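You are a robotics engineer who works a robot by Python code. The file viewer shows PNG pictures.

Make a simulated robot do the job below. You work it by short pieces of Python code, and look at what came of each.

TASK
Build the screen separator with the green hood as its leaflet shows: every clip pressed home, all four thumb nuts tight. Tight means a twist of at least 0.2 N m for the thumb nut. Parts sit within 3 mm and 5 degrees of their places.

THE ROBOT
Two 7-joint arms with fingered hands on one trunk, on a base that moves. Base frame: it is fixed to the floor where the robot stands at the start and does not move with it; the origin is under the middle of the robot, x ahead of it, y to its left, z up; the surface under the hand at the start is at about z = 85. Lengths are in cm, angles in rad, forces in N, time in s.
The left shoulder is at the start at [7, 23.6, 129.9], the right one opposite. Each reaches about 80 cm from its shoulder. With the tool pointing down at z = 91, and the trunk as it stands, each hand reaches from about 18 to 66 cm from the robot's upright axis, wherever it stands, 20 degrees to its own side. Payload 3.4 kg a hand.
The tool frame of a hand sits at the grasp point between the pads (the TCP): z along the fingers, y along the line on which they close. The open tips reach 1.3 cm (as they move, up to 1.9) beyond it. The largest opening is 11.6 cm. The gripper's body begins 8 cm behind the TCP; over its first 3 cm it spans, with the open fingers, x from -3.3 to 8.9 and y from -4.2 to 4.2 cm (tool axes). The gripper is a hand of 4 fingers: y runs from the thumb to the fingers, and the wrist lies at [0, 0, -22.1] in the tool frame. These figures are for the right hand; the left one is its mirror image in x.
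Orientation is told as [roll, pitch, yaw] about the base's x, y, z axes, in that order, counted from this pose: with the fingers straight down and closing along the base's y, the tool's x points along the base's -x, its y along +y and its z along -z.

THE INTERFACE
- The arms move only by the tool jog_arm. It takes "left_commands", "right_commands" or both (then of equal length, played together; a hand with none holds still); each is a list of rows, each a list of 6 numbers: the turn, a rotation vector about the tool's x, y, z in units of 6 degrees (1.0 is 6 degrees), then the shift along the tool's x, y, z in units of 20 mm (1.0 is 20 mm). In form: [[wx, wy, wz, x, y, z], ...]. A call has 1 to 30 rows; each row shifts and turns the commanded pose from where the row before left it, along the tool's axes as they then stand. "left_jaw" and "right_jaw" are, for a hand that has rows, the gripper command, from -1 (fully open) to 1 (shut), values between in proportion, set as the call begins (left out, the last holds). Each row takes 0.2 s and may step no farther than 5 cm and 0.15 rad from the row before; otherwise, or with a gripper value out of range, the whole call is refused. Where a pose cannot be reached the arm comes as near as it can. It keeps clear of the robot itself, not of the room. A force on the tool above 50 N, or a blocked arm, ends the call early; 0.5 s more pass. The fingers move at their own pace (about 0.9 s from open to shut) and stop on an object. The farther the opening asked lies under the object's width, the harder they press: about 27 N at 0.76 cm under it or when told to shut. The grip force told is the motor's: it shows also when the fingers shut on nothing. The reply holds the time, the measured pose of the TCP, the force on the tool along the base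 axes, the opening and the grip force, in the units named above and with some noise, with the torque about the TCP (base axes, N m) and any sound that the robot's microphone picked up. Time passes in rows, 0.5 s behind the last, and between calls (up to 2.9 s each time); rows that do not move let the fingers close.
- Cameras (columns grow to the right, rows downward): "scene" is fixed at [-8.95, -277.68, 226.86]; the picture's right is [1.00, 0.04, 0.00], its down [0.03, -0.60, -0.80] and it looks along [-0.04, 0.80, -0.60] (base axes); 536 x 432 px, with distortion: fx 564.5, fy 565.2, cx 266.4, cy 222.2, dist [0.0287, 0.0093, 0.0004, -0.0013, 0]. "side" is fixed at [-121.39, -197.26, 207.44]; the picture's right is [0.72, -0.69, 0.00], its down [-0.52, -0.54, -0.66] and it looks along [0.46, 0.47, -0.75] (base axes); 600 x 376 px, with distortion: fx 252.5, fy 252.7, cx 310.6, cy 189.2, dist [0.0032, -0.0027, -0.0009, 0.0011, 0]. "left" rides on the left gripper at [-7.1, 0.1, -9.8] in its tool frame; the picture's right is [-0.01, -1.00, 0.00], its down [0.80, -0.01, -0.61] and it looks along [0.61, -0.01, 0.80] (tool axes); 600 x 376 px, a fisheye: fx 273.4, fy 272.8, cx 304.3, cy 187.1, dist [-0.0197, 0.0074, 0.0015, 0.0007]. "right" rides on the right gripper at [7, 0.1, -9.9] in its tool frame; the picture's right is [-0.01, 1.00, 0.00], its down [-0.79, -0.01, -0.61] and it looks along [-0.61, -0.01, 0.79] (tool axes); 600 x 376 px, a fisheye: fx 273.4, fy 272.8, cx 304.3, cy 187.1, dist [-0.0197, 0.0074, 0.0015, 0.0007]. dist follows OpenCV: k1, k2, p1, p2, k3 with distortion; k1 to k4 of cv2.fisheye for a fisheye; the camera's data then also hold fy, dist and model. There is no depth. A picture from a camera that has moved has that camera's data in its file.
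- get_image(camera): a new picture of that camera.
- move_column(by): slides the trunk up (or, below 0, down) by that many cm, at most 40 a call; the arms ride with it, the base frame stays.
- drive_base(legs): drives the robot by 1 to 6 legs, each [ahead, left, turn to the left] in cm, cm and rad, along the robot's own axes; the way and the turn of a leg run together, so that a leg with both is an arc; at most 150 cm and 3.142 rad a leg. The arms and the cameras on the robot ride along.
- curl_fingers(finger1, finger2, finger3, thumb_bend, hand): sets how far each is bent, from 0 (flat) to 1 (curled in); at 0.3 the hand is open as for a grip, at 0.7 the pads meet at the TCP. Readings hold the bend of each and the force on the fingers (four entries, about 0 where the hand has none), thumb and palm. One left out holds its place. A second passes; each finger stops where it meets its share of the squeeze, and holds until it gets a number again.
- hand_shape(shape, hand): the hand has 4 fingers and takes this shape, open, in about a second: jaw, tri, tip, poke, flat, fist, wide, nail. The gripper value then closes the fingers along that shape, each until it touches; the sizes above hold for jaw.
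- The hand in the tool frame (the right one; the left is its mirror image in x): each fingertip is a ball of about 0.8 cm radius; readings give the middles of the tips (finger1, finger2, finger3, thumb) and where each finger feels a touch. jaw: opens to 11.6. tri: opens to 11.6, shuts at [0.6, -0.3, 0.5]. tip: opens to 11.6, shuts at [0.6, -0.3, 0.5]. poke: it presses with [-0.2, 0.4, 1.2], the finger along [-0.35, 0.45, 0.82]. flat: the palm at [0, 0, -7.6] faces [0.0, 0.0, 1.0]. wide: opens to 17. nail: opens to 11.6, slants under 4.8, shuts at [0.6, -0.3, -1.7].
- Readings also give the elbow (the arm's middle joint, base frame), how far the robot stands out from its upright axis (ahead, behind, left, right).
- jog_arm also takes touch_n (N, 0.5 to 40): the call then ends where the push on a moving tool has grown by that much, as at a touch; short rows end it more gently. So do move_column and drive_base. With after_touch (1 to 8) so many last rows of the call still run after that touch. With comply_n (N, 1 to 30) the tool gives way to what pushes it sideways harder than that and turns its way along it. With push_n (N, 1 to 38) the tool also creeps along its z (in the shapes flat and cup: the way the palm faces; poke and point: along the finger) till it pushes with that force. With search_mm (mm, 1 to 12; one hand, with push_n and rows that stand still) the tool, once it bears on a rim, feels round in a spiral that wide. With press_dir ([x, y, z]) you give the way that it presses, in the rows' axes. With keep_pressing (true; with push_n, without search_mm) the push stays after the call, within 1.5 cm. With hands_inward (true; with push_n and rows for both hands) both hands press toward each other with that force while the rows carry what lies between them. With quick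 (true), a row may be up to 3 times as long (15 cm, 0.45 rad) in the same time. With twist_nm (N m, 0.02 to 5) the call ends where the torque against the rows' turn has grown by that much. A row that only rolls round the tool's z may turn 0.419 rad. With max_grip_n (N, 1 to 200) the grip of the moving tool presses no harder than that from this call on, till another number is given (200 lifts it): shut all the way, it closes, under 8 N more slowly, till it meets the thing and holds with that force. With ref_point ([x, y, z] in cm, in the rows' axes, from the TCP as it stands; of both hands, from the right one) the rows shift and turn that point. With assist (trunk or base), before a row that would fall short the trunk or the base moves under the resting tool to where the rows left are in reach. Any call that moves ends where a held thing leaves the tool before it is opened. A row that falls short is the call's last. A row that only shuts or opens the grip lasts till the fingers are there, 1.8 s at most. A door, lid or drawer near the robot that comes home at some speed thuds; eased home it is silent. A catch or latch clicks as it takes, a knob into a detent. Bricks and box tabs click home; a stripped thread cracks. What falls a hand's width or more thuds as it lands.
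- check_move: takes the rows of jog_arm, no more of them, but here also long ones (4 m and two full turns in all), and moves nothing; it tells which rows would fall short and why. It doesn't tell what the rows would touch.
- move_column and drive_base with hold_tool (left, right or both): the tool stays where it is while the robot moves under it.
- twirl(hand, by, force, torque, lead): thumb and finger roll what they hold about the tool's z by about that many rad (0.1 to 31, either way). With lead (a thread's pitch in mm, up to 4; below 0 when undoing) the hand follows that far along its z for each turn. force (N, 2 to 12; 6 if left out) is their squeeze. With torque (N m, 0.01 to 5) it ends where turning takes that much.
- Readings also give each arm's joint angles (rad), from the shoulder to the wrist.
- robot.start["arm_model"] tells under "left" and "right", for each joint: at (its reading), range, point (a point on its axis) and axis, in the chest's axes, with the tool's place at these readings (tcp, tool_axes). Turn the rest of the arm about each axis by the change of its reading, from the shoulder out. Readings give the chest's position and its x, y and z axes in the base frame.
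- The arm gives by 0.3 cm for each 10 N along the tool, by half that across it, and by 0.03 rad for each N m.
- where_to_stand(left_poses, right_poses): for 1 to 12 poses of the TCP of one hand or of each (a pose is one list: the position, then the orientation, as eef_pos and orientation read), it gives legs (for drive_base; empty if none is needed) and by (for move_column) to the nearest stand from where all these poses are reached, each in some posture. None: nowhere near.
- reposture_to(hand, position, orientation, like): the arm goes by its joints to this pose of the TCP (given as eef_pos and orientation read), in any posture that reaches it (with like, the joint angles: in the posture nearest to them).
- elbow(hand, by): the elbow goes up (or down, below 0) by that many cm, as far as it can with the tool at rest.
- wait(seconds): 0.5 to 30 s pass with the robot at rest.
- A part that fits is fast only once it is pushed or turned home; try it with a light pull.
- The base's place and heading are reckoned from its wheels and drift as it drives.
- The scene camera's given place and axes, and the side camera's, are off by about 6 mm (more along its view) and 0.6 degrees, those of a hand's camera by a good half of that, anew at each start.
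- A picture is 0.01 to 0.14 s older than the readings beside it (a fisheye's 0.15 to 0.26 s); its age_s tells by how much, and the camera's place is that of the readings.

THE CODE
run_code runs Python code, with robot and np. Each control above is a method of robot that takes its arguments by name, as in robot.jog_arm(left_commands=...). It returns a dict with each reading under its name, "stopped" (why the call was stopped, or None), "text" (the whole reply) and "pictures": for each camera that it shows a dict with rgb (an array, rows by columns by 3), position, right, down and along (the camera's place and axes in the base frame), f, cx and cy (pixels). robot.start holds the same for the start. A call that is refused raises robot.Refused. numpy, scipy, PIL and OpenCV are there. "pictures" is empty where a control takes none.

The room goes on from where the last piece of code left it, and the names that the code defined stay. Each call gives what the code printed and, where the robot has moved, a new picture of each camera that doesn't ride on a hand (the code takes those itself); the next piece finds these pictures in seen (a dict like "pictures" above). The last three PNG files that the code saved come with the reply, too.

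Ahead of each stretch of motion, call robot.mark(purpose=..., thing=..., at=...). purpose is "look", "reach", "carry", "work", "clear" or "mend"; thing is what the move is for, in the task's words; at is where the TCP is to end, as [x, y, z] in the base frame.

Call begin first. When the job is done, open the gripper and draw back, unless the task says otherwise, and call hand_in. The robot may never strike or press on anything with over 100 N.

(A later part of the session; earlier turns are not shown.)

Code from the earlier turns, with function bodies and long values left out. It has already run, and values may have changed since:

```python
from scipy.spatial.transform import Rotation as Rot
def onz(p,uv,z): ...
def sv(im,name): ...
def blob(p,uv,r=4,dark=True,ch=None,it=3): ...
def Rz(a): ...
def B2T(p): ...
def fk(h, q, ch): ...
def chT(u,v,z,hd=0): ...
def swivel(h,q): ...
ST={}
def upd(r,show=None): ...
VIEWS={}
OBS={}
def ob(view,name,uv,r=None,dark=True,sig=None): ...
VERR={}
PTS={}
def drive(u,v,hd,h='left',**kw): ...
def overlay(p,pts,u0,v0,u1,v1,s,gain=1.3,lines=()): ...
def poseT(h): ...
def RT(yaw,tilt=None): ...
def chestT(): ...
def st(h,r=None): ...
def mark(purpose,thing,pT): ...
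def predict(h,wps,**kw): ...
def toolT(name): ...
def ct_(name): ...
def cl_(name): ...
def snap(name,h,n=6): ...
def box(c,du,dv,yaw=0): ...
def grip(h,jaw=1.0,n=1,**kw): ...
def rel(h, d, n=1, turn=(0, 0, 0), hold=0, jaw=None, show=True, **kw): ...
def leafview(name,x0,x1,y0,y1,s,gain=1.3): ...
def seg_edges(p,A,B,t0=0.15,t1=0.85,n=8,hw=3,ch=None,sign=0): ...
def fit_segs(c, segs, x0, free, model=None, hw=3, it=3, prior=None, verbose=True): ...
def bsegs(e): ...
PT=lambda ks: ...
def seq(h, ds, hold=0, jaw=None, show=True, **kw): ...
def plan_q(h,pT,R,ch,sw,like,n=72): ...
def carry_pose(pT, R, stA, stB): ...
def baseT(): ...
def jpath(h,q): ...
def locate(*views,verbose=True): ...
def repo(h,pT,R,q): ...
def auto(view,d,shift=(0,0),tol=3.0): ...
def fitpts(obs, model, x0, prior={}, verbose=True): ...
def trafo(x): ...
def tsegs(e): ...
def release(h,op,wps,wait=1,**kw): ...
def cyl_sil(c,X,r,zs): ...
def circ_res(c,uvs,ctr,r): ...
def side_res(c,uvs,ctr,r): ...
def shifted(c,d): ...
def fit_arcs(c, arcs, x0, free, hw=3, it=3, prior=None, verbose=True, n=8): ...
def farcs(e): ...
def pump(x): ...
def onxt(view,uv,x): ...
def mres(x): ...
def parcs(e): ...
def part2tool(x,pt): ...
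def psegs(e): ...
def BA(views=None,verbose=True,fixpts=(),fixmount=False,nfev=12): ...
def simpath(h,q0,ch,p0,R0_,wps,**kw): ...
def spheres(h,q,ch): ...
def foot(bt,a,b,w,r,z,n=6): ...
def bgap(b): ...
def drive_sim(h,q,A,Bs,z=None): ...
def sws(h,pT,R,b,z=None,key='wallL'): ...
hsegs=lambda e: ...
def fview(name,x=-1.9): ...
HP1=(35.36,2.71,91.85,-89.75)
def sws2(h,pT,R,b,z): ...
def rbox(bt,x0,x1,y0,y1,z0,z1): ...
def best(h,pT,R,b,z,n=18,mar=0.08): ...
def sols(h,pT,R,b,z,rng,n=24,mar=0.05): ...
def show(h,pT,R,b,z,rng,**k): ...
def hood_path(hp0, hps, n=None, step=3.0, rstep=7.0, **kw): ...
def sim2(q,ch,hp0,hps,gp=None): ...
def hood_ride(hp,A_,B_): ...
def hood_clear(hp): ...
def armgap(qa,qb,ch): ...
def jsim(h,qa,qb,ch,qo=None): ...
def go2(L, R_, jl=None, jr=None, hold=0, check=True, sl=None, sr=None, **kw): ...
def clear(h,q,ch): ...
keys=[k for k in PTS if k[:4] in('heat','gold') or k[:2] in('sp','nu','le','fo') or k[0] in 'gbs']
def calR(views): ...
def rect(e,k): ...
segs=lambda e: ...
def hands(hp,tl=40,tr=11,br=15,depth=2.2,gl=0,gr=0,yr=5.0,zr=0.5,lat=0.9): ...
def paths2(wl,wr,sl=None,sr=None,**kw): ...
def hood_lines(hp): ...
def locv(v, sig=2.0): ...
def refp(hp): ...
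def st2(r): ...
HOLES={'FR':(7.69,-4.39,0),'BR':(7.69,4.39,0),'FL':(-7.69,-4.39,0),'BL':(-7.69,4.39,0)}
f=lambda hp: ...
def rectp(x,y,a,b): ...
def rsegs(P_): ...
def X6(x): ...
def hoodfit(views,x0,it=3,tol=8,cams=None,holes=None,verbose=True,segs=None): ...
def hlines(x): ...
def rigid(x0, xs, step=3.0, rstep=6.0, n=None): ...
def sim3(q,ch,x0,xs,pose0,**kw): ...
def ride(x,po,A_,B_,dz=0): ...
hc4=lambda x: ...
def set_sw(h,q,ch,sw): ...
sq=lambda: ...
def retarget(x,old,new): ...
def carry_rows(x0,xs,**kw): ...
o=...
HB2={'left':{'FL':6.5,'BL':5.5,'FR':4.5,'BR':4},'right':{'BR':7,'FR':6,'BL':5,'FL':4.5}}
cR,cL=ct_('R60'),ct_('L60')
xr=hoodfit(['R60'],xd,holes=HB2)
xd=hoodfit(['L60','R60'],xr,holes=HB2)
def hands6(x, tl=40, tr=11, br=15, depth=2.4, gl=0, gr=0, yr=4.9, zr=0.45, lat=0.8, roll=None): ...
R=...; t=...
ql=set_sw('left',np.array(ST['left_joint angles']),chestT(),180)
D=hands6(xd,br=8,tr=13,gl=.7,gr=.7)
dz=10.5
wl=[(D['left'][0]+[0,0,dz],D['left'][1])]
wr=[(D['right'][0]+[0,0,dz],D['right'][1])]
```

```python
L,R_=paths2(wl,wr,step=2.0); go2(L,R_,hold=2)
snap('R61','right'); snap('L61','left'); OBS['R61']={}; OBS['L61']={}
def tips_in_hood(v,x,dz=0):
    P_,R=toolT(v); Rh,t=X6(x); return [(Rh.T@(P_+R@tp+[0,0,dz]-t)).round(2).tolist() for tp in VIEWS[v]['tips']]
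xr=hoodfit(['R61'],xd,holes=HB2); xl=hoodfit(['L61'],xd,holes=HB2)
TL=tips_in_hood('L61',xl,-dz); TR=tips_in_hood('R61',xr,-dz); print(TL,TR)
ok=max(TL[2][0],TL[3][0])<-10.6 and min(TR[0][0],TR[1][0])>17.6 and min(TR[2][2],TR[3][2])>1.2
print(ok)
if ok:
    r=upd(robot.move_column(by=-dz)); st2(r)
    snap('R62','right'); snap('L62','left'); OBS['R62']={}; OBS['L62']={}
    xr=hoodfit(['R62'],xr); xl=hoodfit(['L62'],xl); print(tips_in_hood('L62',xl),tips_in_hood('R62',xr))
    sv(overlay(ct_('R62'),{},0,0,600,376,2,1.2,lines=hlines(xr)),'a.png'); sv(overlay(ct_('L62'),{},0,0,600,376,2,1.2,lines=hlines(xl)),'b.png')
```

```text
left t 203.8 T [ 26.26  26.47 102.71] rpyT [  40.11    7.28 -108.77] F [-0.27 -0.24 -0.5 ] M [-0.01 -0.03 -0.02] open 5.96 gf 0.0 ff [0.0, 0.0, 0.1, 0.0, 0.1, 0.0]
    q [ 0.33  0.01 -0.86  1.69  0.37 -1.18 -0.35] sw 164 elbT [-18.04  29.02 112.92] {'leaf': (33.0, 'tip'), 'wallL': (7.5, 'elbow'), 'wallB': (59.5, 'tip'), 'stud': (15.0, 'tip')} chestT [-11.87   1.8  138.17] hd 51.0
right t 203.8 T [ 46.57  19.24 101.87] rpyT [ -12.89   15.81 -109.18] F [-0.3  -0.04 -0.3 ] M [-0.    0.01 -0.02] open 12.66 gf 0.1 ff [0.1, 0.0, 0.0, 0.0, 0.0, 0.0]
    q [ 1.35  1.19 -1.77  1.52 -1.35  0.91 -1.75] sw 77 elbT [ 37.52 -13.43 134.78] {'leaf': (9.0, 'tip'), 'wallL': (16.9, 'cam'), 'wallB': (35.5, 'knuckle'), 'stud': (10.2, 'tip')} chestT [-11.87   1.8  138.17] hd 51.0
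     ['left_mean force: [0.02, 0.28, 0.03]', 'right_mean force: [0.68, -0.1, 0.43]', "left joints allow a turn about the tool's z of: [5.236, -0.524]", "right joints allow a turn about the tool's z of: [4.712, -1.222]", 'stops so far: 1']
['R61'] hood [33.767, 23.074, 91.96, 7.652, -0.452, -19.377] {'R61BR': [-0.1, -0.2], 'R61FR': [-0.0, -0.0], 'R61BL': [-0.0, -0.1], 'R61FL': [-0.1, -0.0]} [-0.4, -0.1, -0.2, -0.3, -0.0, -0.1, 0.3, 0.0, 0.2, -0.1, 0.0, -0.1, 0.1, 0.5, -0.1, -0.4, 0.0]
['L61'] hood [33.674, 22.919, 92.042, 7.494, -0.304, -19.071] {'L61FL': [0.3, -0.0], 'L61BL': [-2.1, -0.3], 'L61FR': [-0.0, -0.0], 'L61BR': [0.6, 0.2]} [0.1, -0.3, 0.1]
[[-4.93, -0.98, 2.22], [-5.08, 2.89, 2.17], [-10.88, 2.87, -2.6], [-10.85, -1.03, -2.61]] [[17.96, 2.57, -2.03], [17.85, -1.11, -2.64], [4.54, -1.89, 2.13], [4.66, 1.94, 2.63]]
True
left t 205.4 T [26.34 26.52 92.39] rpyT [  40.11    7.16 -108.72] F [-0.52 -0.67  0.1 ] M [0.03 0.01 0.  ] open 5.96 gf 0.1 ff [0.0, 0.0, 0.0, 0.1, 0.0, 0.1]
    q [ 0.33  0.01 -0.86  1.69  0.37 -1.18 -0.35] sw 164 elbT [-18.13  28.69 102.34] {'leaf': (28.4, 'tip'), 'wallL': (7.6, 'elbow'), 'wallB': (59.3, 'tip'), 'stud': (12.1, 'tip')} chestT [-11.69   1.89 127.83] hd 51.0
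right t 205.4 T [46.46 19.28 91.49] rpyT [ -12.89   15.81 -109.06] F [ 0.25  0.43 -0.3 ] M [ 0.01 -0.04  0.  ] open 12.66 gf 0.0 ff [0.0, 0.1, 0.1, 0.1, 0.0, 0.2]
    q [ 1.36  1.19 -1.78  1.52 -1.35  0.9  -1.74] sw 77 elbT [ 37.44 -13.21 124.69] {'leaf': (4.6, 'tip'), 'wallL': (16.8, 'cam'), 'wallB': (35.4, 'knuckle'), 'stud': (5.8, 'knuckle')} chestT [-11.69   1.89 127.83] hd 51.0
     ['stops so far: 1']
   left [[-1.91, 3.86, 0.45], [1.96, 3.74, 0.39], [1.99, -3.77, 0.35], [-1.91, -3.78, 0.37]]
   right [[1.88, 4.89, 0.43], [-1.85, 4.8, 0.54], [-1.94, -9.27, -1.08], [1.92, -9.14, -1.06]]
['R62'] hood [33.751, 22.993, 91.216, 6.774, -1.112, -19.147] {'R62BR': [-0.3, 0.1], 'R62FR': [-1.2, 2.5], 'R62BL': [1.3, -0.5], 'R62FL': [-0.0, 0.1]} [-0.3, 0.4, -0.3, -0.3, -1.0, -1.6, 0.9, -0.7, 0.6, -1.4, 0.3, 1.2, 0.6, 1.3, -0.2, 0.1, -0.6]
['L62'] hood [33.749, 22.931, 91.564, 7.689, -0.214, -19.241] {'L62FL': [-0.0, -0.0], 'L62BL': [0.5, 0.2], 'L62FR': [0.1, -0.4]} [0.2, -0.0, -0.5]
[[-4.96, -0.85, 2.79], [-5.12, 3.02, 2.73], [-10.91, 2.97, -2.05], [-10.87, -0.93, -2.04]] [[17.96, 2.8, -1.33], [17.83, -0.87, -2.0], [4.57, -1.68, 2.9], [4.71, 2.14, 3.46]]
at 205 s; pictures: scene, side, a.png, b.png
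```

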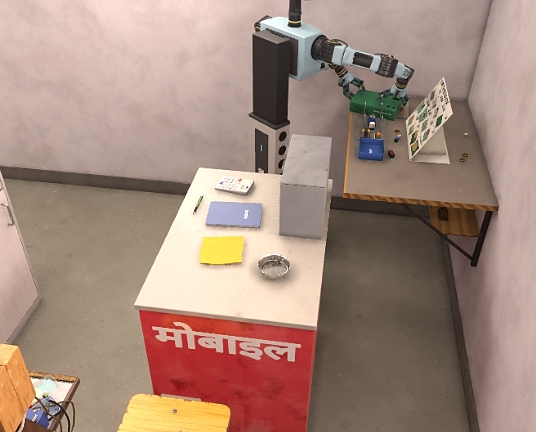

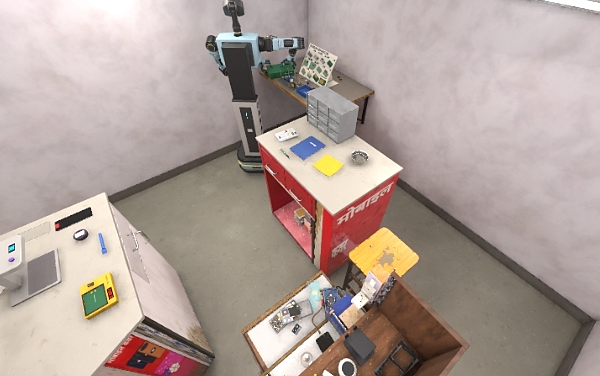

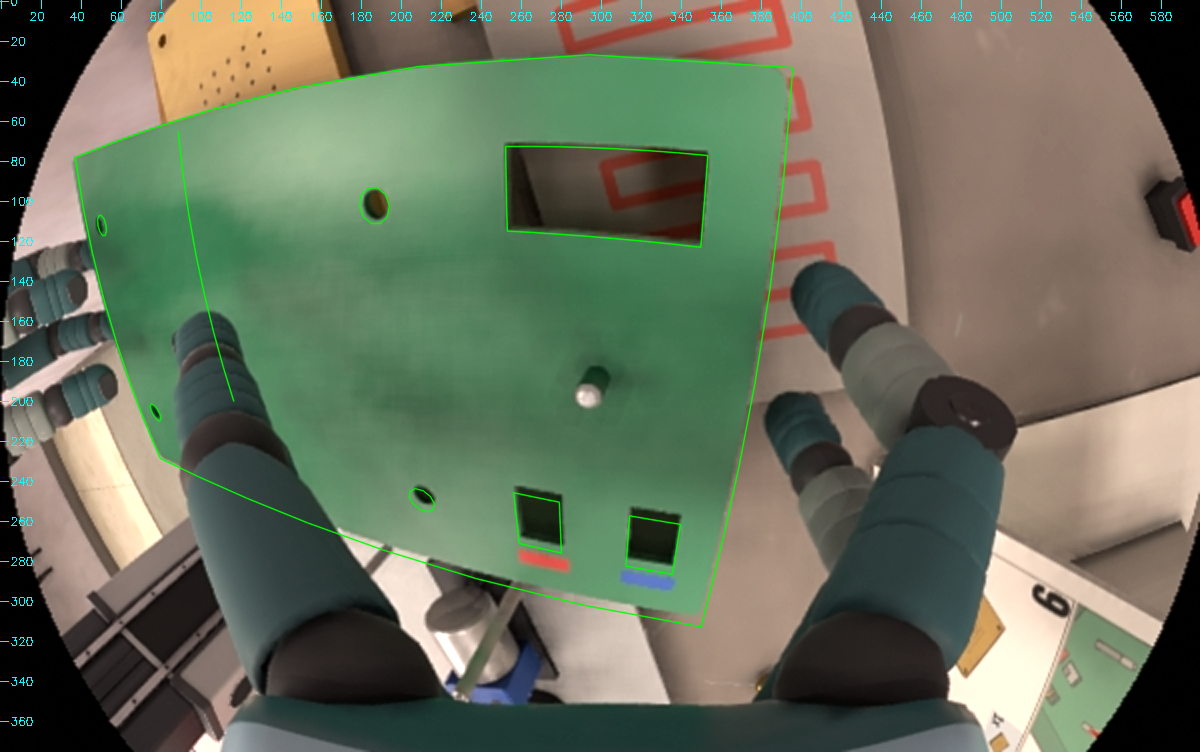

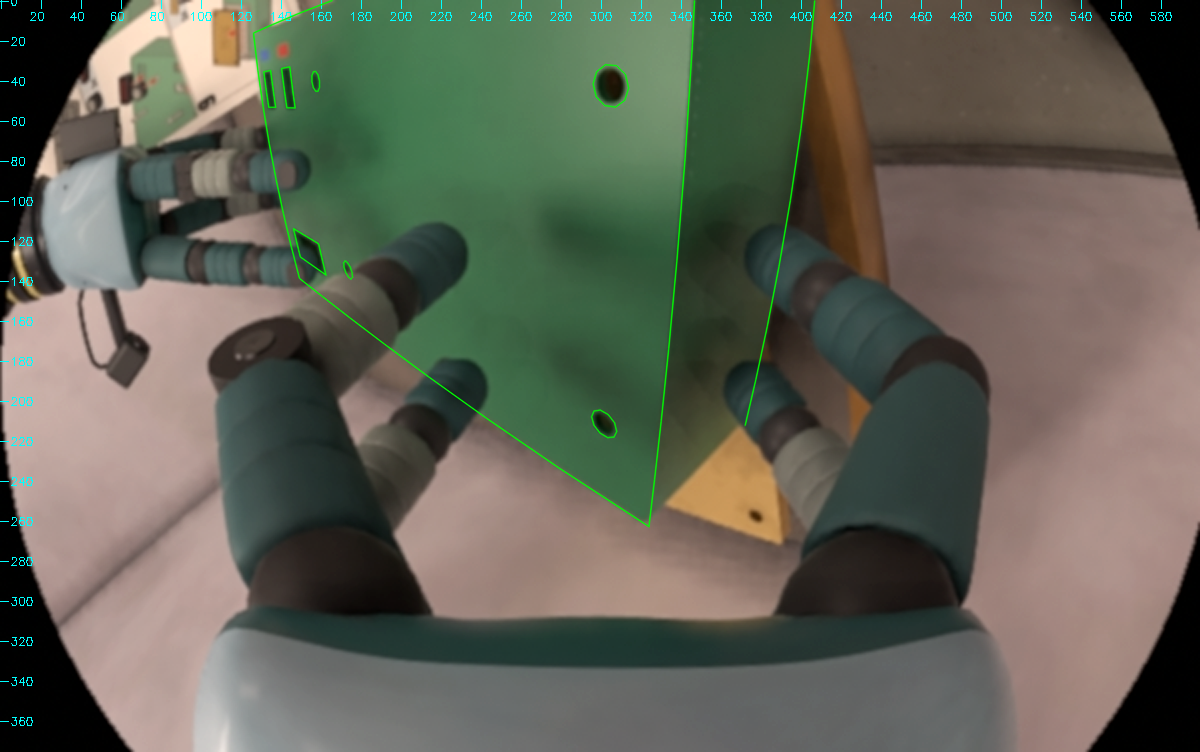

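```python
ex=X6(xd)[0][:,0]
def seq2(dl,dr,hold=2,**kw):
    out={}
    for h,ds in (('left',dl),('right',dr)):
        p,R=poseT(h); ps=[]
        for d in ds: p=p+np.array(d,float); ps.append((p,R))
        out[h]=ps
    r=go2(out['left'],out['right'],hold=hold,check=False,**kw)
    for h in ('left','right'): print('  ',h,ST[h+'_fingertips'])
    print(sq()); return r
dn=np.array([0,0,-1.])
seq2([ex*.25+dn*.1,ex*.25+dn*.1,ex*.25,ex*.25,ex*.25],[-ex*.2+dn*.35,-ex*.25+dn*.25,-ex*.3,-ex*.3,-ex*.3],hold=3)
```

```text
left t 207.6 T [27.01 26.31 92.05] rpyT [  39.48    7.16 -108.77] F [-9.52  2.73  2.4 ] M [0.09 0.3  0.  ] open 6.17 gf 0.1 ff [0.0, 0.0, 3.9, 0.1, 5.9, 0.1]
    q [ 0.35 -0.02 -0.87  1.63  0.36 -1.18 -0.35] sw 164 elbT [-16.86  28.98 102.87] {'leaf': (27.4, 'tip'), 'wallL': (7.9, 'elbow'), 'wallB': (58.5, 'tip'), 'stud': (11.6, 'knuckle')} chestT [-11.76   1.73 127.9 ] hd 51.0
right t 207.6 T [45.57 19.62 90.81] rpyT [ -12.49   15.76 -109.12] F [ 9.38 -3.25 -0.3 ] M [-0.05 -0.09 -0.02] open 12.71 gf 4.9 ff [4.9, 5.2, 0.0, 0.0, 0.0, 0.0]
    q [ 1.35  1.18 -1.79  1.55 -1.38  0.88 -1.7 ] sw 76 elbT [ 37.28 -13.33 124.4 ] {'leaf': (5.1, 'tip'), 'wallL': (16.7, 'cam'), 'wallB': (36.3, 'knuckle'), 'stud': (5.3, 'knuckle')} chestT [-11.76   1.73 127.9 ] hd 51.0
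     ['left_mean force: [-7.91, 2.61, 3.05]', 'left_touch: [-, -, [1.92, -3.46, 0.84], [-1.88, -3.46, 0.82]]', 'right_mean force: [7.69, -3.33, 0.2]', 'right_touch: [[1.87, 4.41, 0.53], [-1.94, 4.44, 0.55], -, -]', "left joints allow a turn about the tool's z of: [5.236, -0.349]", "right joints allow a turn about the tool's z of: [4.712, -1.222]", 'stops so far: 1']
   left [[-1.84, 3.84, 0.51], [1.96, 3.74, 0.39], [1.89, -3.95, 0.44], [-1.9, -3.97, 0.51]]
   right [[1.95, 4.89, 0.33], [-1.93, 4.94, 0.53], [-1.94, -9.27, -1.08], [1.92, -9.14, -1.06]]
(9.9, 10.1)
at 208 s; pictures: scene, side
```

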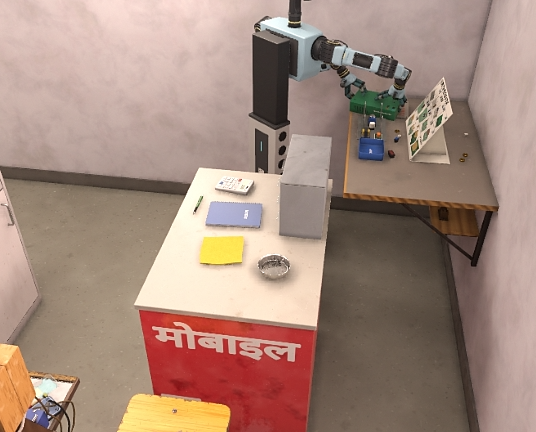

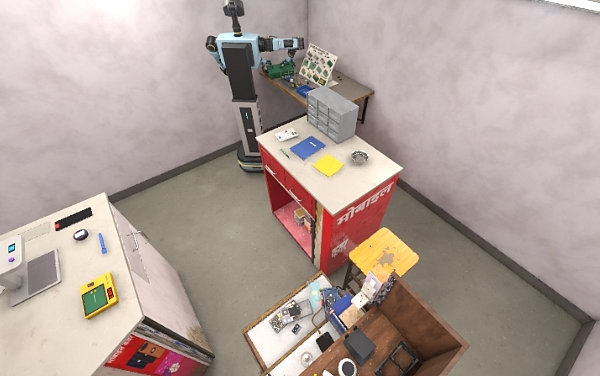

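```python
up=-dn
seq2([ex*.3+up*.15]*3,[-ex*.2]*3,hold=3)
```

```text
left t 209.4 T [27.8  26.2  92.21] rpyT [  38.79    7.28 -108.83] F [-18.34   6.35  -2.4 ] M [ 0.18  0.51 -0.02] open 6.19 gf 0.0 ff [0.1, 0.0, 7.3, 0.1, 11.6, 0.0]
    q [ 0.36 -0.04 -0.87  1.61  0.35 -1.19 -0.34] sw 164 elbT [-16.13  28.76 103.32] {'leaf': (26.9, 'tip'), 'wallL': (7.9, 'elbow'), 'wallB': (57.9, 'tip'), 'stud': (11.5, 'knuckle')} chestT [-11.74   1.8  127.88] hd 51.0
right t 209.4 T [45.3  19.66 90.79] rpyT [ -12.09   15.93 -109.18] F [17.79 -6.02  0.7 ] M [-0.1  -0.2  -0.08] open 13.46 gf 9.7 ff [9.4, 8.8, 0.0, 0.0, 0.0, 0.0]
    q [ 1.35  1.19 -1.79  1.57 -1.41  0.87 -1.67] sw 77 elbT [ 37.53 -13.63 124.73] {'leaf': (5.3, 'tip'), 'wallL': (16.6, 'cam'), 'wallB': (36.6, 'knuckle'), 'stud': (5.2, 'knuckle')} chestT [-11.74   1.8  127.88] hd 51.0
     ['left_mean force: [-15.72, 7.2, -0.06]', 'left_touch: [-, -, [1.87, -3.41, 0.77], [-1.92, -3.61, 0.71]]', 'right_mean force: [15.18, -7.46, 0.35]', 'right_touch: [[1.92, 5.22, 0.49], [-1.95, 5.2, 0.43], -, -]', "left joints allow a turn about the tool's z of: [5.236, -0.175]", "right joints allow a turn about the tool's z of: [4.712, -1.222]", 'stops so far: 1']
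   left [[-1.84, 3.84, 0.51], [1.96, 3.74, 0.39], [1.89, -3.95, 0.44], [-1.9, -3.97, 0.51]]
   right [[1.9, 5.71, 0.44], [-1.97, 5.7, 0.3], [-1.94, -9.27, -1.08], [1.92, -9.14, -1.06]]
(19.1, 18.2)
at 209 s; pictures: scene, side
```

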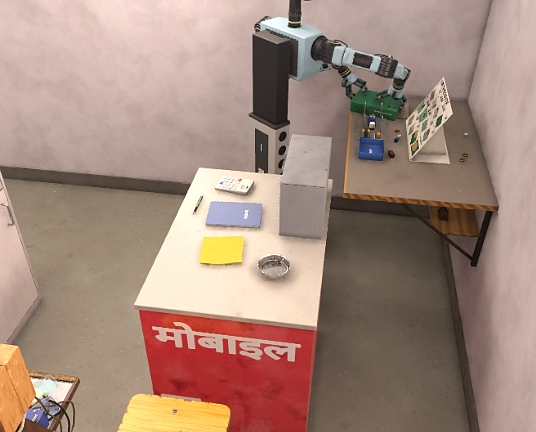

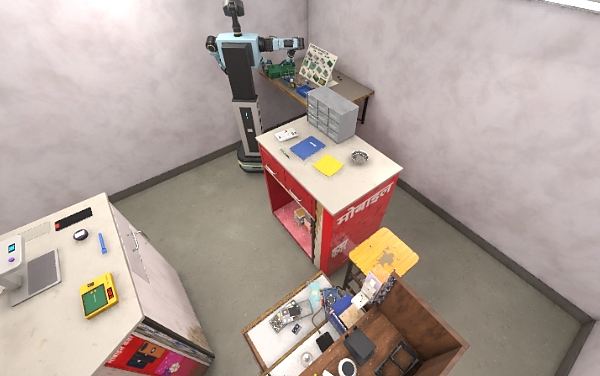

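```python
mark('carry','green hood',hands(HP1)['left'][0])
r=upd(robot.move_column(by=3.0)); st2(r); print(sq())
snap('R63','right'); snap('L63','left'); OBS['R63']={}; OBS['L63']={}
x0=xd+np.r_[ex*.5+[0,0,2.7],0,0,0]
xr=hoodfit(['R63'],x0,tol=14); xl=hoodfit(['L63'],xr,tol=14); print(tips_in_hood('L63',xl),tips_in_hood('R63',xr))
sv(overlay(ct_('R63'),{},0,0,600,376,2,1.2,lines=hlines(xr)),'a.png'); sv(overlay(ct_('L63'),{},0,0,600,376,2,1.2,lines=hlines(xl)),'b.png')
```

```text
left t 210.5 T [27.71 26.2  95.1 ] rpyT [  38.62    7.16 -108.95] F [-19.72   6.89  -1.6 ] M [ 0.22  0.48 -0.01] open 5.97 gf 0.1 ff [0.0, 0.0, 7.3, 0.1, 12.8, 0.0]
    q [ 0.37 -0.05 -0.87  1.61  0.35 -1.2  -0.34] sw 164 elbT [-15.97  28.82 105.9 ] {'leaf': (28.1, 'tip'), 'wallL': (7.7, 'elbow'), 'wallB': (57.9, 'tip'), 'stud': (11.9, 'tip')} chestT [-11.71   1.99 130.7 ] hd 51.0
right t 210.5 T [45.42 19.62 93.67] rpyT [ -12.2    15.81 -109.29] F [18.81 -6.09 -1.3 ] M [-0.08 -0.18 -0.08] open 13.57 gf 10.2 ff [10.1, 10.0, 0.1, 0.1, 0.0, 0.0]
    q [ 1.35  1.19 -1.79  1.57 -1.41  0.88 -1.67] sw 77 elbT [ 37.49 -13.46 127.09] {'leaf': (6.6, 'tip'), 'wallL': (16.4, 'cam'), 'wallB': (36.6, 'knuckle'), 'stud': (6.8, 'knuckle')} chestT [-11.71   1.99 130.7 ] hd 51.0
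     ['left_touch: [-, -, [1.82, -3.4, 0.78], [-1.9, -3.44, 0.77]]', 'right_touch: [[1.93, 5.29, 0.54], [-1.84, 5.17, 0.38], -, -]', 'stops so far: 1']
   left [[-1.84, 3.84, 0.51], [1.96, 3.74, 0.39], [1.87, -3.78, 0.57], [-1.87, -3.82, 0.43]]
   right [[1.93, 5.76, 0.29], [-1.91, 5.78, 0.28], [-1.94, -9.27, -1.08], [1.92, -9.14, -1.06]]
(20.2, 20.3)
['R63'] hood [34.396, 22.894, 95.024, 7.76, 0.6, -19.437] {'R63BR': [-0.4, -0.3], 'R63FR': [-0.1, -0.0], 'R63BL': [-0.0, -0.1], 'R63FL': [0.0, 0.1]} [0.2, -0.7, -0.2, -1.3, -0.5, -0.2, -0.2, -0.1, 0.2, -0.3, 0.1, -0.3, -0.3, 0.5, -0.1, 0.1, 0.2]
['L63'] hood [34.424, 22.711, 95.019, 7.721, 0.735, -19.749] {'L63FL': [0.0, -0.0], 'L63BL': [0.3, 0.2], 'L63FR': [-0.0, -0.3]} [0.0, 0.2, -0.5]
[[-4.04, -0.83, 1.91], [-4.25, 2.97, 1.9], [-9.97, 2.73, -2.98], [-10.02, -1.01, -2.86]] [[17.05, 2.58, -2.46], [17.09, -1.22, -2.99], [2.62, -1.93, 1.32], [2.73, 1.9, 1.82]]
at 210 s; pictures: scene, side, a.png, b.png
```

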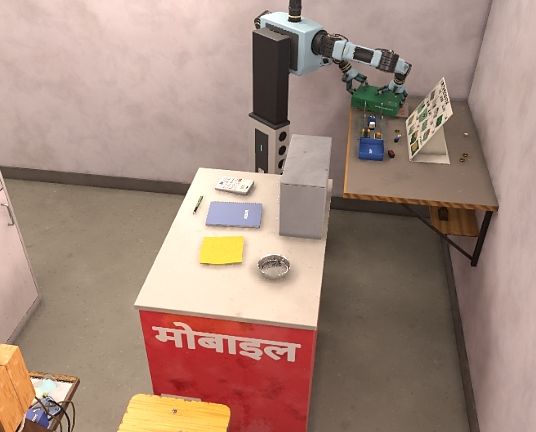

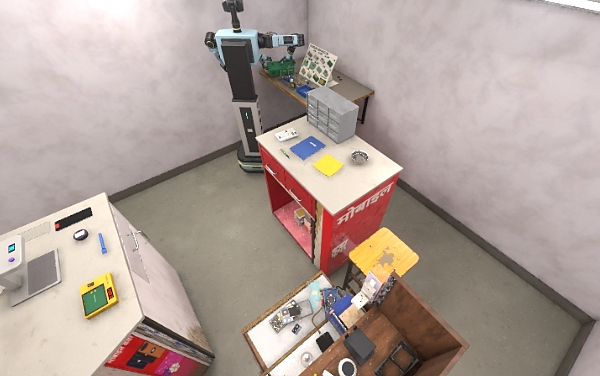

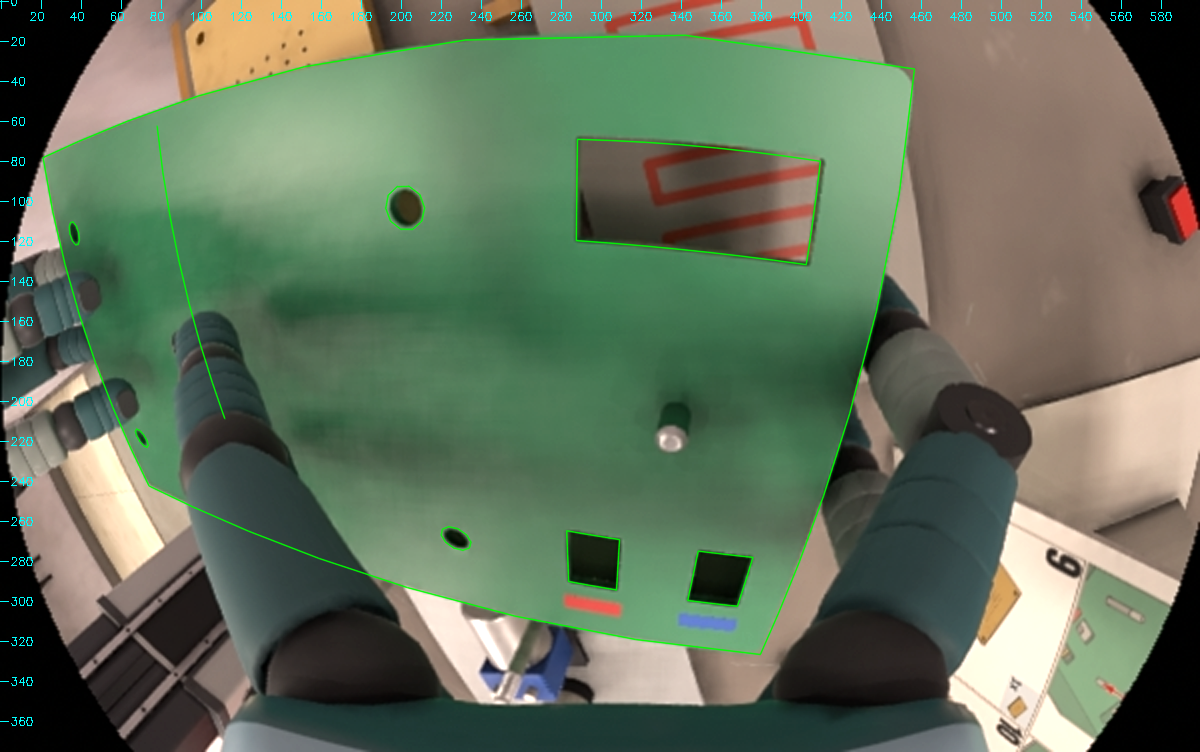

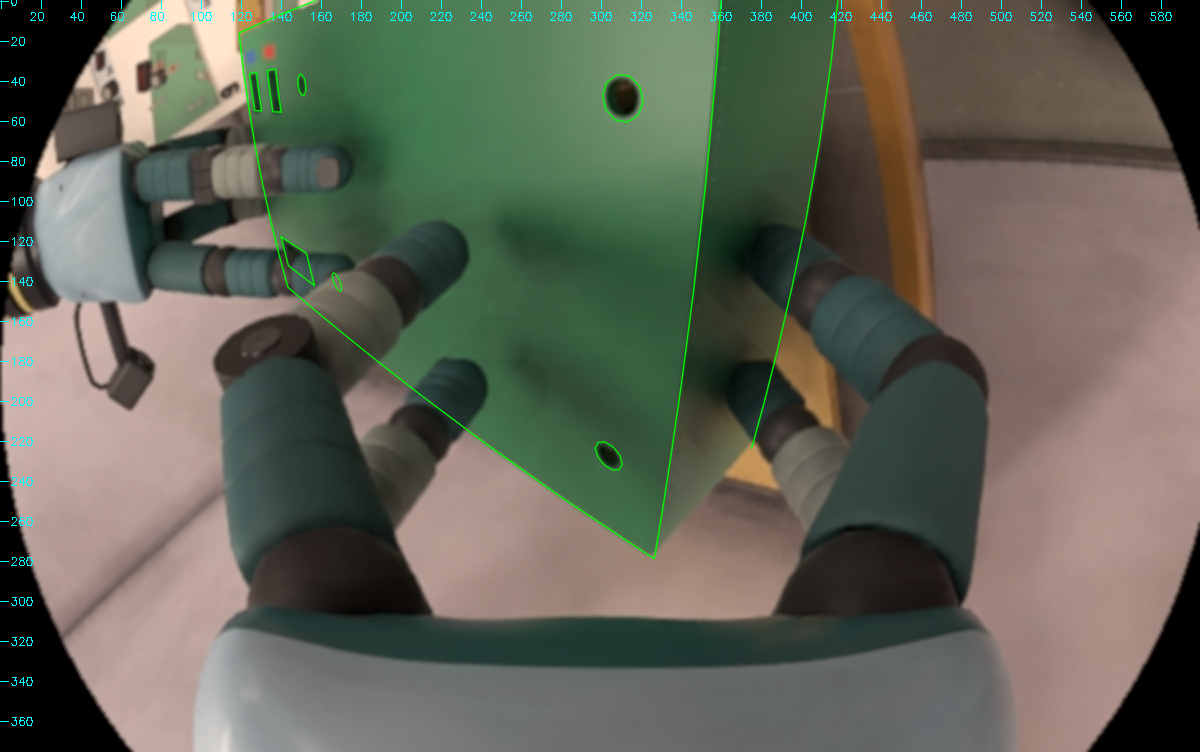

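```python
def carry2(x0,xs,hold=2,go_=True,**kw):
    rk={k:kw.pop(k) for k in ('step','rstep','n') if k in kw}; m0,tr_=rigid(x0,xs,**rk); ps={}
    for h in ('left','right'):
        p0_,R0=poseT(h); ps[h]=[(m+dR@(p0_-m0),dR@R0) for m,dR in tr_]
    print('rows',len(tr_))
    r=go2(ps['left'],ps['right'],hold=hold,**kw)
    for h in ('left','right'): print('  ',h,ST[h+'_fingertips'],'exp',ps[h][-1][0])
    print(sq()); return r
x1=(xr+xl)/2; x2=np.r_[x1[0],x1[1]+.5,x1[2]+1,0,0,x1[5]]
carry2(x1,[x2],step=.5,rstep=1.5)
snap('R64','right'); snap('L64','left'); OBS['R64']={}; OBS['L64']={}
xr=hoodfit(['R64'],x2,tol=14); xl=hoodfit(['L64'],xr,tol=14); print(tips_in_hood('L64',xl),tips_in_hood('R64',xr))
```

```text
rows 8
left t 212.7 T [27.69 26.59 96.15] rpyT [  39.08   -0.34 -108.95] F [-19.24   5.53  -3.  ] M [ 0.21  0.5  -0.12] open 5.89 gf 0.0 ff [0.0, 0.0, 7.3, 0.0, 12.7, 0.0]
    q [ 0.4  -0.06 -0.8   1.58  0.5  -1.26 -0.37] sw 165 elbT [-15.47  29.37 106.3 ] {'leaf': (28.8, 'tip'), 'wallL': (7.2, 'elbow'), 'wallB': (57.9, 'tip'), 'stud': (12.6, 'tip')} chestT [-11.73   2.01 130.7 ] hd 51.0
right t 212.7 T [45.4  19.95 94.72] rpyT [ -11.75    7.73 -109.  ] F [19.9  -5.96 -1.8 ] M [-0.03 -0.16 -0.02] open 13.61 gf 10.0 ff [10.3, 9.7, 0.1, 0.1, 0.0, 0.0]
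    q [ 1.4   1.1  -1.78  1.48 -1.4   1.06 -1.63] sw 78 elbT [ 37.7  -10.67 127.45] {'leaf': (7.2, 'tip'), 'wallL': (14.4, 'cam'), 'wallB': (36.6, 'knuckle'), 'stud': (8.1, 'knuckle')} chestT [-11.73   2.01 130.7 ] hd 51.0
     ['left_mean force: [-17.6, 8.8, -2.12]', 'left_touch: [-, -, [1.77, -3.3, 0.77], [-1.84, -3.46, 0.78]]', 'right_mean force: [17.88, -8.73, -1.79]', 'right_touch: [[2.0, 5.28, 0.43], [-1.89, 5.31, 0.38], -, -]', "left joints allow a turn about the tool's z of: [5.934, -0.175]", "right joints allow a turn about the tool's z of: [4.712, -1.396]", 'stops so far: 1']
   left [[-1.84, 3.84, 0.51], [1.96, 3.74, 0.39], [1.87, -3.78, 0.57], [-1.87, -3.82, 0.43]] exp [27.7  26.69 95.89]
   right [[1.93, 5.76, 0.29], [-1.91, 5.78, 0.28], [-1.94, -9.27, -1.08], [1.92, -9.14, -1.06]] exp [45.38 19.96 94.72]
(20.0, 20.2)
['R64'] hood [34.414, 23.324, 96.15, 0.005, 0.338, -19.529] {'R64BR': [0.2, -0.2], 'R64FR': [0.2, -0.0], 'R64BL': [-0.2, -0.3], 'R64FL': [-0.2, -0.2]} [-1.0, -0.3, 0.5, -1.4, -0.1, -0.3, 0.1, -0.1, 0.6, -0.3, -0.3, -0.3, 0.2, 0.5, 0.2, 0.2, -0.1]
['L64'] hood [34.367, 23.209, 96.242, -0.237, 0.577, -19.732] {'L64FL': [0.0, -0.0], 'L64BL': [0.1, 0.3], 'L64FR': [0.0, -0.2]} [-0.1, 0.0, -0.4]
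[[-4.13, -0.87, 1.89], [-4.33, 2.93, 1.91], [-10.01, 2.75, -3.03], [-10.07, -1.0, -2.94]] [[16.96, 2.58, -2.45], [17.01, -1.22, -2.97], [2.53, -1.97, 1.29], [2.62, 1.87, 1.76]]
at 213 s; pictures: scene, side
```

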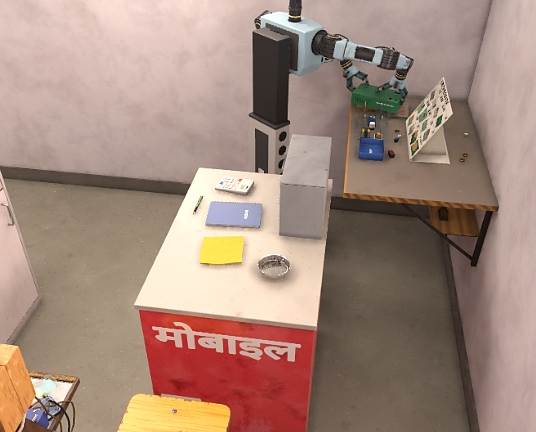

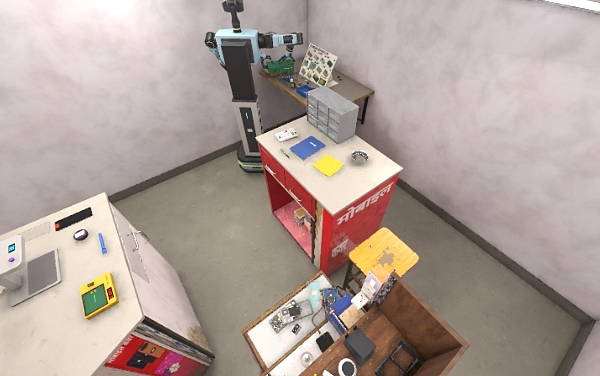

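```python
x1=(xr+xl)/2; A=baseT(); dz=6.7; z1=chestT()[2]+dz; q={h:np.array(ST[h+'_joint angles']) for h in ('left','right')}; po={h:poseT(h) for h in q}
xv=np.array([35.36,2.71,102.85,0,0,-89.75])
for Q in [(-9,-1,16),(-10,-2,12),(-11,-1,8)]:
    print(Q)
    for h in q: out=drive_sim(h,q[h],A,[Q],z=z1)
    print('hood',[hc4(ride(x1,po,A,b,dz)[0]) for b in out]); x3,po3=ride(x1,po,A,Q,dz); chQ=chT(Q[0],Q[1],z1,np.radians(Q[2])); print(x3)
    q3,po4=sim3(q,chQ,x3,[xv],po3)
    chQ=chT(Q[0],Q[1],z1-11,np.radians(Q[2])); print('   low',{h:clear(h,q3[h],chQ) for h in q3})
```

```text
(-9, -1, 16)
  drive gap [np.float64(5.8), np.float64(6.0), np.float64(6.3), np.float64(6.7), np.float64(7.2), np.float64(7.8), np.float64(8.4), np.float64(8.7)] {'leaf': (20.5, 'tip'), 'wallL': (7.6, 'elbow'), 'wallB': (48.4, 'tip'), 'stud': (3.9, 'tip')}
  drive gap [np.float64(5.8), np.float64(6.0), np.float64(6.3), np.float64(6.7), np.float64(7.2), np.float64(7.8), np.float64(8.4), np.float64(8.7)] {'leaf': (4.9, 'tip'), 'wallL': (14.7, 'cam'), 'wallB': (31.0, 'cam'), 'stud': (6.0, 'tip')}
hood [(10.5, 9.5), (7.3, 13.3), (3.7, 17.4), (2.6, 21.8), (2.0, 26.3), (2.0, 31.0), (2.4, 35.8), (3.3, 40.7)]
[ 41.13  -9.74 102.9   -0.12   0.46 -54.65]
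   l [0.59, 0.18, -0.63, 1.39, 1.13, -1.54, -1.2] sw 151 {'leaf': (20.5, 'tip'), 'wallL': (5.0, 'elbow'), 'wallB': (48.6, 'tip'), 'stud': (4.0, 'tip')} margin 0.36 j2 minq4 1.39 n 8
   r [1.4, 1.12, -1.87, 2.13, -1.99, 1.01, -0.21] sw 83 {'leaf': (7.9, 'tip'), 'wallL': (44.6, 'tip'), 'wallB': (32.8, 'cam'), 'stud': (6.3, 'tip')} margin 0.38 j4 minq4 1.53 n 8
   low {'left': {'leaf': (15.6, 'tip'), 'wallL': (5.0, 'elbow'), 'wallB': (49.6, 'hand'), 'stud': (1.8, 'tip')}, 'right': {'leaf': (15.7, 'tip'), 'wallL': (44.6, 'tip'), 'wallB': (44.5, 'cam'), 'stud': (0.7, 'knuckle')}}
(-10, -2, 12)
  drive gap [np.float64(5.8), np.float64(5.9), np.float64(6.2), np.float64(6.7), np.float64(7.3), np.float64(8.0), np.float64(8.4), np.float64(8.3)] {'leaf': (21.3, 'tip'), 'wallL': (7.6, 'elbow'), 'wallB': (49.4, 'tip'), 'stud': (4.1, 'tip')}
  drive gap [np.float64(5.8), np.float64(5.9), np.float64(6.2), np.float64(6.7), np.float64(7.3), np.float64(8.0), np.float64(8.4), np.float64(8.3)] {'leaf': (5.4, 'tip'), 'wallL': (14.7, 'cam'), 'wallB': (31.7, 'cam'), 'stud': (6.2, 'tip')}
hood [(10.5, 9.5), (7.0, 13.9), (3.6, 18.7), (2.7, 23.7), (2.5, 28.9), (2.9, 34.2), (3.8, 39.7), (5.4, 45.2)]
[ 39.4  -14.22 102.9   -0.12   0.46 -58.65]
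   l [0.56, 0.27, -0.57, 1.43, 1.16, -1.54, -1.19] sw 149 {'leaf': (20.5, 'tip'), 'wallL': (5.0, 'elbow'), 'wallB': (49.6, 'hand'), 'stud': (4.1, 'tip')} margin 0.37 j2 minq4 1.43 n 8
   r [1.41, 0.96, -1.85, 2.02, -1.94, 1.02, -0.24] sw 83 {'leaf': (10.1, 'tip'), 'wallL': (44.6, 'tip'), 'wallB': (35.0, 'cam'), 'stud': (6.4, 'tip')} margin 0.50 j4 minq4 1.53 n 8
   low {'left': {'leaf': (15.7, 'tip'), 'wallL': (5.0, 'elbow'), 'wallB': (49.6, 'hand'), 'stud': (1.8, 'tip')}, 'right': {'leaf': (15.7, 'tip'), 'wallL': (44.6, 'tip'), 'wallB': (44.5, 'cam'), 'stud': (0.7, 'knuckle')}}
(-11, -1, 8)
  drive gap [np.float64(5.8), np.float64(6.2), np.float64(6.7), np.float64(7.5), np.float64(8.5), np.float64(9.4), np.float64(9.8), np.float64(9.6)] {'leaf': (22.0, 'tip'), 'wallL': (7.6, 'elbow'), 'wallB': (50.2, 'tip'), 'stud': (3.8, 'tip')}
  drive gap [np.float64(5.8), np.float64(6.2), np.float64(6.7), np.float64(7.5), np.float64(8.5), np.float64(9.4), np.float64(9.8), np.float64(9.6)] {'leaf': (5.9, 'tip'), 'wallL': (14.7, 'cam'), 'wallB': (32.5, 'cam'), 'stud': (6.1, 'tip')}
hood [(10.5, 9.5), (6.8, 14.2), (3.7, 19.3), (3.1, 24.7), (3.2, 30.3), (4.0, 36.1), (5.5, 41.9), (7.7, 47.7)]
[ 37.43 -16.63 102.9   -0.12   0.46 -62.65]
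   l [0.53, 0.31, -0.52, 1.47, 1.16, -1.53, -1.16] sw 149 {'leaf': (20.6, 'tip'), 'wallL': (4.1, 'elbow'), 'wallB': (49.7, 'hand'), 'stud': (3.8, 'tip')} margin 0.36 j2 minq4 1.47 n 9
   r [1.42, 0.86, -1.85, 1.92, -1.88, 1.01, -0.32] sw 83 {'leaf': (12.5, 'tip'), 'wallL': (44.6, 'tip'), 'wallB': (37.4, 'cam'), 'stud': (6.4, 'tip')} margin 0.60 j4 minq4 1.52 n 9
   low {'left': {'leaf': (15.7, 'tip'), 'wallL': (4.1, 'elbow'), 'wallB': (49.7, 'hand'), 'stud': (1.8, 'tip')}, 'right': {'leaf': (15.7, 'tip'), 'wallL': (44.6, 'tip'), 'wallB': (44.6, 'cam'), 'stud': (0.7, 'knuckle')}}
at 213 s; pictures: none, as the robot has not moved
```

```python
Q=(-13,-2,10)
for h in q: out=drive_sim(h,q[h],A,[Q],z=z1)
hcl=[hc4(ride(x1,po,A,b,dz)[0]) for b in out]; print('hood',hcl); x3,po3=ride(x1,po,A,Q,dz); chQ=chT(Q[0],Q[1],z1,np.radians(Q[2])); print(x3)
q3,po4=sim3(q,chQ,x3,[xv],po3)
assert min(c_[0] for c_ in hcl)>3.5
r=upd(robot.move_column(by=dz)); st2(r); print(sq()); assert min(sq())>15
drive(*Q); st('right'); print(sq())
snap('R65','right'); snap('L65','left'); OBS['R65']={}; OBS['L65']={}
x3=hoodfit(['L65','R65'],retarget(x1,po['right'],poseT('right')))
print(tips_in_hood('L65',x3),tips_in_hood('R65',x3))
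keys=[k for k in PTS if k[:2] in('sp','nu','le','fo') or k[0] in 'bs' or k[:4] in('heat','gold')]; keys.remove('shaft')
sv(overlay(ct_('R65'),PT(keys),0,0,600,376,2,1.2,lines=hlines(x3)),'a.png'); sv(overlay(ct_('L65'),PT(keys),0,0,600,376,2,1.2,lines=hlines(x3)),'b.png')
```

```text
drive gap [np.float64(5.8), np.float64(6.0), np.float64(6.4), np.float64(7.1), np.float64(8.1), np.float64(8.9), np.float64(9.2), np.float64(9.0)] {'leaf': (23.2, 'tip'), 'wallL': (7.6, 'elbow'), 'wallB': (51.6, 'tip'), 'stud': (4.0, 'tip')}
  drive gap [np.float64(5.8), np.float64(6.0), np.float64(6.4), np.float64(7.1), np.float64(8.1), np.float64(8.9), np.float64(9.2), np.float64(9.0)] {'leaf': (6.5, 'tip'), 'wallL': (14.7, 'cam'), 'wallB': (33.3, 'cam'), 'stud': (5.9, 'tip')}
hood [(10.5, 9.5), (7.1, 14.3), (4.2, 19.3), (3.8, 24.6), (4.0, 30.1), (4.9, 35.7), (6.5, 41.3), (8.7, 47.0)]
[ 35.94 -15.93 102.9   -0.12   0.46 -60.65]
   l [0.63, 0.24, -0.54, 1.3, 1.16, -1.53, -1.24] sw 150 {'leaf': (20.6, 'tip'), 'wallL': (5.9, 'elbow'), 'wallB': (49.6, 'hand'), 'stud': (3.8, 'tip')} margin 0.37 j2 minq4 1.30 n 8
   r [1.43, 0.86, -1.84, 1.86, -1.85, 1.0, -0.35] sw 82 {'leaf': (13.3, 'tip'), 'wallL': (44.6, 'tip'), 'wallB': (38.5, 'cam'), 'stud': (6.4, 'tip')} margin 0.65 j4 minq4 1.52 n 8
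left t 214.1 T [ 27.56  26.57 102.79] rpyT [  39.08   -0.34 -108.95] F [-18.38   6.65  -2.7 ] M [ 0.21  0.46 -0.06] open 5.96 gf 0.0 ff [0.1, 0.1, 7.4, 0.0, 12.1, 0.0]
    q [ 0.39 -0.06 -0.79  1.58  0.5  -1.25 -0.37] sw 165 elbT [-15.53  29.26 113.1 ] {'leaf': (31.8, 'tip'), 'wallL': (7.3, 'elbow'), 'wallB': (57.7, 'tip'), 'stud': (15.3, 'tip')} chestT [-11.55   1.93 137.44] hd 51.0
right t 214.1 T [ 45.2   19.88 101.59] rpyT [ -11.75    7.73 -109.  ] F [18.22 -6.17 -2.3 ] M [-0.05 -0.17 -0.04] open 13.61 gf 9.7 ff [9.9, 9.7, 0.0, 0.0, 0.0, 0.1]
    q [ 1.41  1.1  -1.79  1.48 -1.39  1.06 -1.63] sw 78 elbT [ 37.67 -10.85 134.58] {'leaf': (10.1, 'tip'), 'wallL': (14.4, 'cam'), 'wallB': (36.5, 'knuckle'), 'stud': (10.9, 'tip')} chestT [-11.55   1.93 137.44] hd 51.0
     ['left_touch: [-, -, [1.94, -3.35, 0.79], [-1.91, -3.42, 0.85]]', 'right_touch: [[1.94, 5.35, 0.39], [-1.9, 5.25, 0.43], -, -]', 'stops so far: 1']
   left [[-1.84, 3.84, 0.51], [1.96, 3.74, 0.39], [1.87, -3.78, 0.57], [-1.87, -3.82, 0.43]]
   right [[1.93, 5.76, 0.29], [-1.91, 5.78, 0.28], [-1.94, -9.27, -1.08], [1.92, -9.14, -1.06]]
(19.7, 19.6)
leg [-3.06 -2.53 -0.72]
left t 216.6 T [ 33.04  -9.   102.72] rpyT [  39.13   -0.4  -149.63] F [-9.69 16.11 -2.8 ] M [ 0.38  0.25 -0.08] open 5.95 gf 0.0 ff [0.1, 0.0, 7.0, 0.0, 11.9, 0.0]
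    q [ 0.39 -0.06 -0.79  1.58  0.5  -1.25 -0.37] sw 165 elbT [  1.63  21.02 112.71] {'leaf': (24.4, 'tip'), 'wallL': (14.6, 'upper'), 'wallB': (53.0, 'tip'), 'stud': (4.2, 'tip')} chestT [-13.01  -2.07 137.39] hd 10.5
     ['left_touch: [-, -, [1.91, -3.37, 0.79], [-1.87, -3.4, 0.81]]', 'right_touch: [[1.93, 5.28, 0.38], [-1.85, 5.36, 0.35], -, -]', 'stops so far: 1']
odo [-13.99, -0.31, 0.057] stance 14
right t 216.6 T [ 42.02 -25.47 101.4 ] rpyT [ -11.8     7.79 -149.8 ] F [  9.38 -16.05  -2.5 ] M [-0.12 -0.1  -0.06] open 13.61 gf 10.1 ff [9.6, 9.4, 0.0, 0.0, 0.0, 0.0]
    q [ 1.41  1.1  -1.79  1.48 -1.39  1.06 -1.63] sw 78 elbT [ 16.36 -44.12 134.29] {'leaf': (12.7, 'tip'), 'wallL': (61.1, 'upper'), 'wallB': (38.0, 'cam'), 'stud': (14.7, 'tip')} chestT [-13.01  -2.07 137.39] hd 10.5
(19.0, 19.0)
['L65', 'R65'] hood [35.875, -15.816, 102.787, -0.048, 0.199, -60.082] {'L65BL': [1.2, 1.4], 'L65FR': [-0.3, 0.9], 'R65BR': [0.2, -1.2], 'R65FR': [-0.2, -0.3], 'R65BL': [0.4, 0.5], 'R65FL': [0.4, 0.2]} [0.7, -0.6, -0.2, 0.8, -0.2, -0.0, -0.7, -0.6, -0.4, -0.0, -0.2, -0.1, -0.4, -0.0, -0.2, -0.4, 0.2, -0.6, -0.3, -0.0]
[[-4.03, -0.93, 1.91], [-4.21, 2.87, 1.92], [-9.92, 2.7, -2.99], [-10.0, -1.04, -2.88]] [[16.98, 2.59, -2.43], [17.03, -1.22, -2.95], [2.56, -1.92, 1.36], [2.66, 1.91, 1.84]]
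at 217 s; pictures: scene, side, a.png, b.png
```

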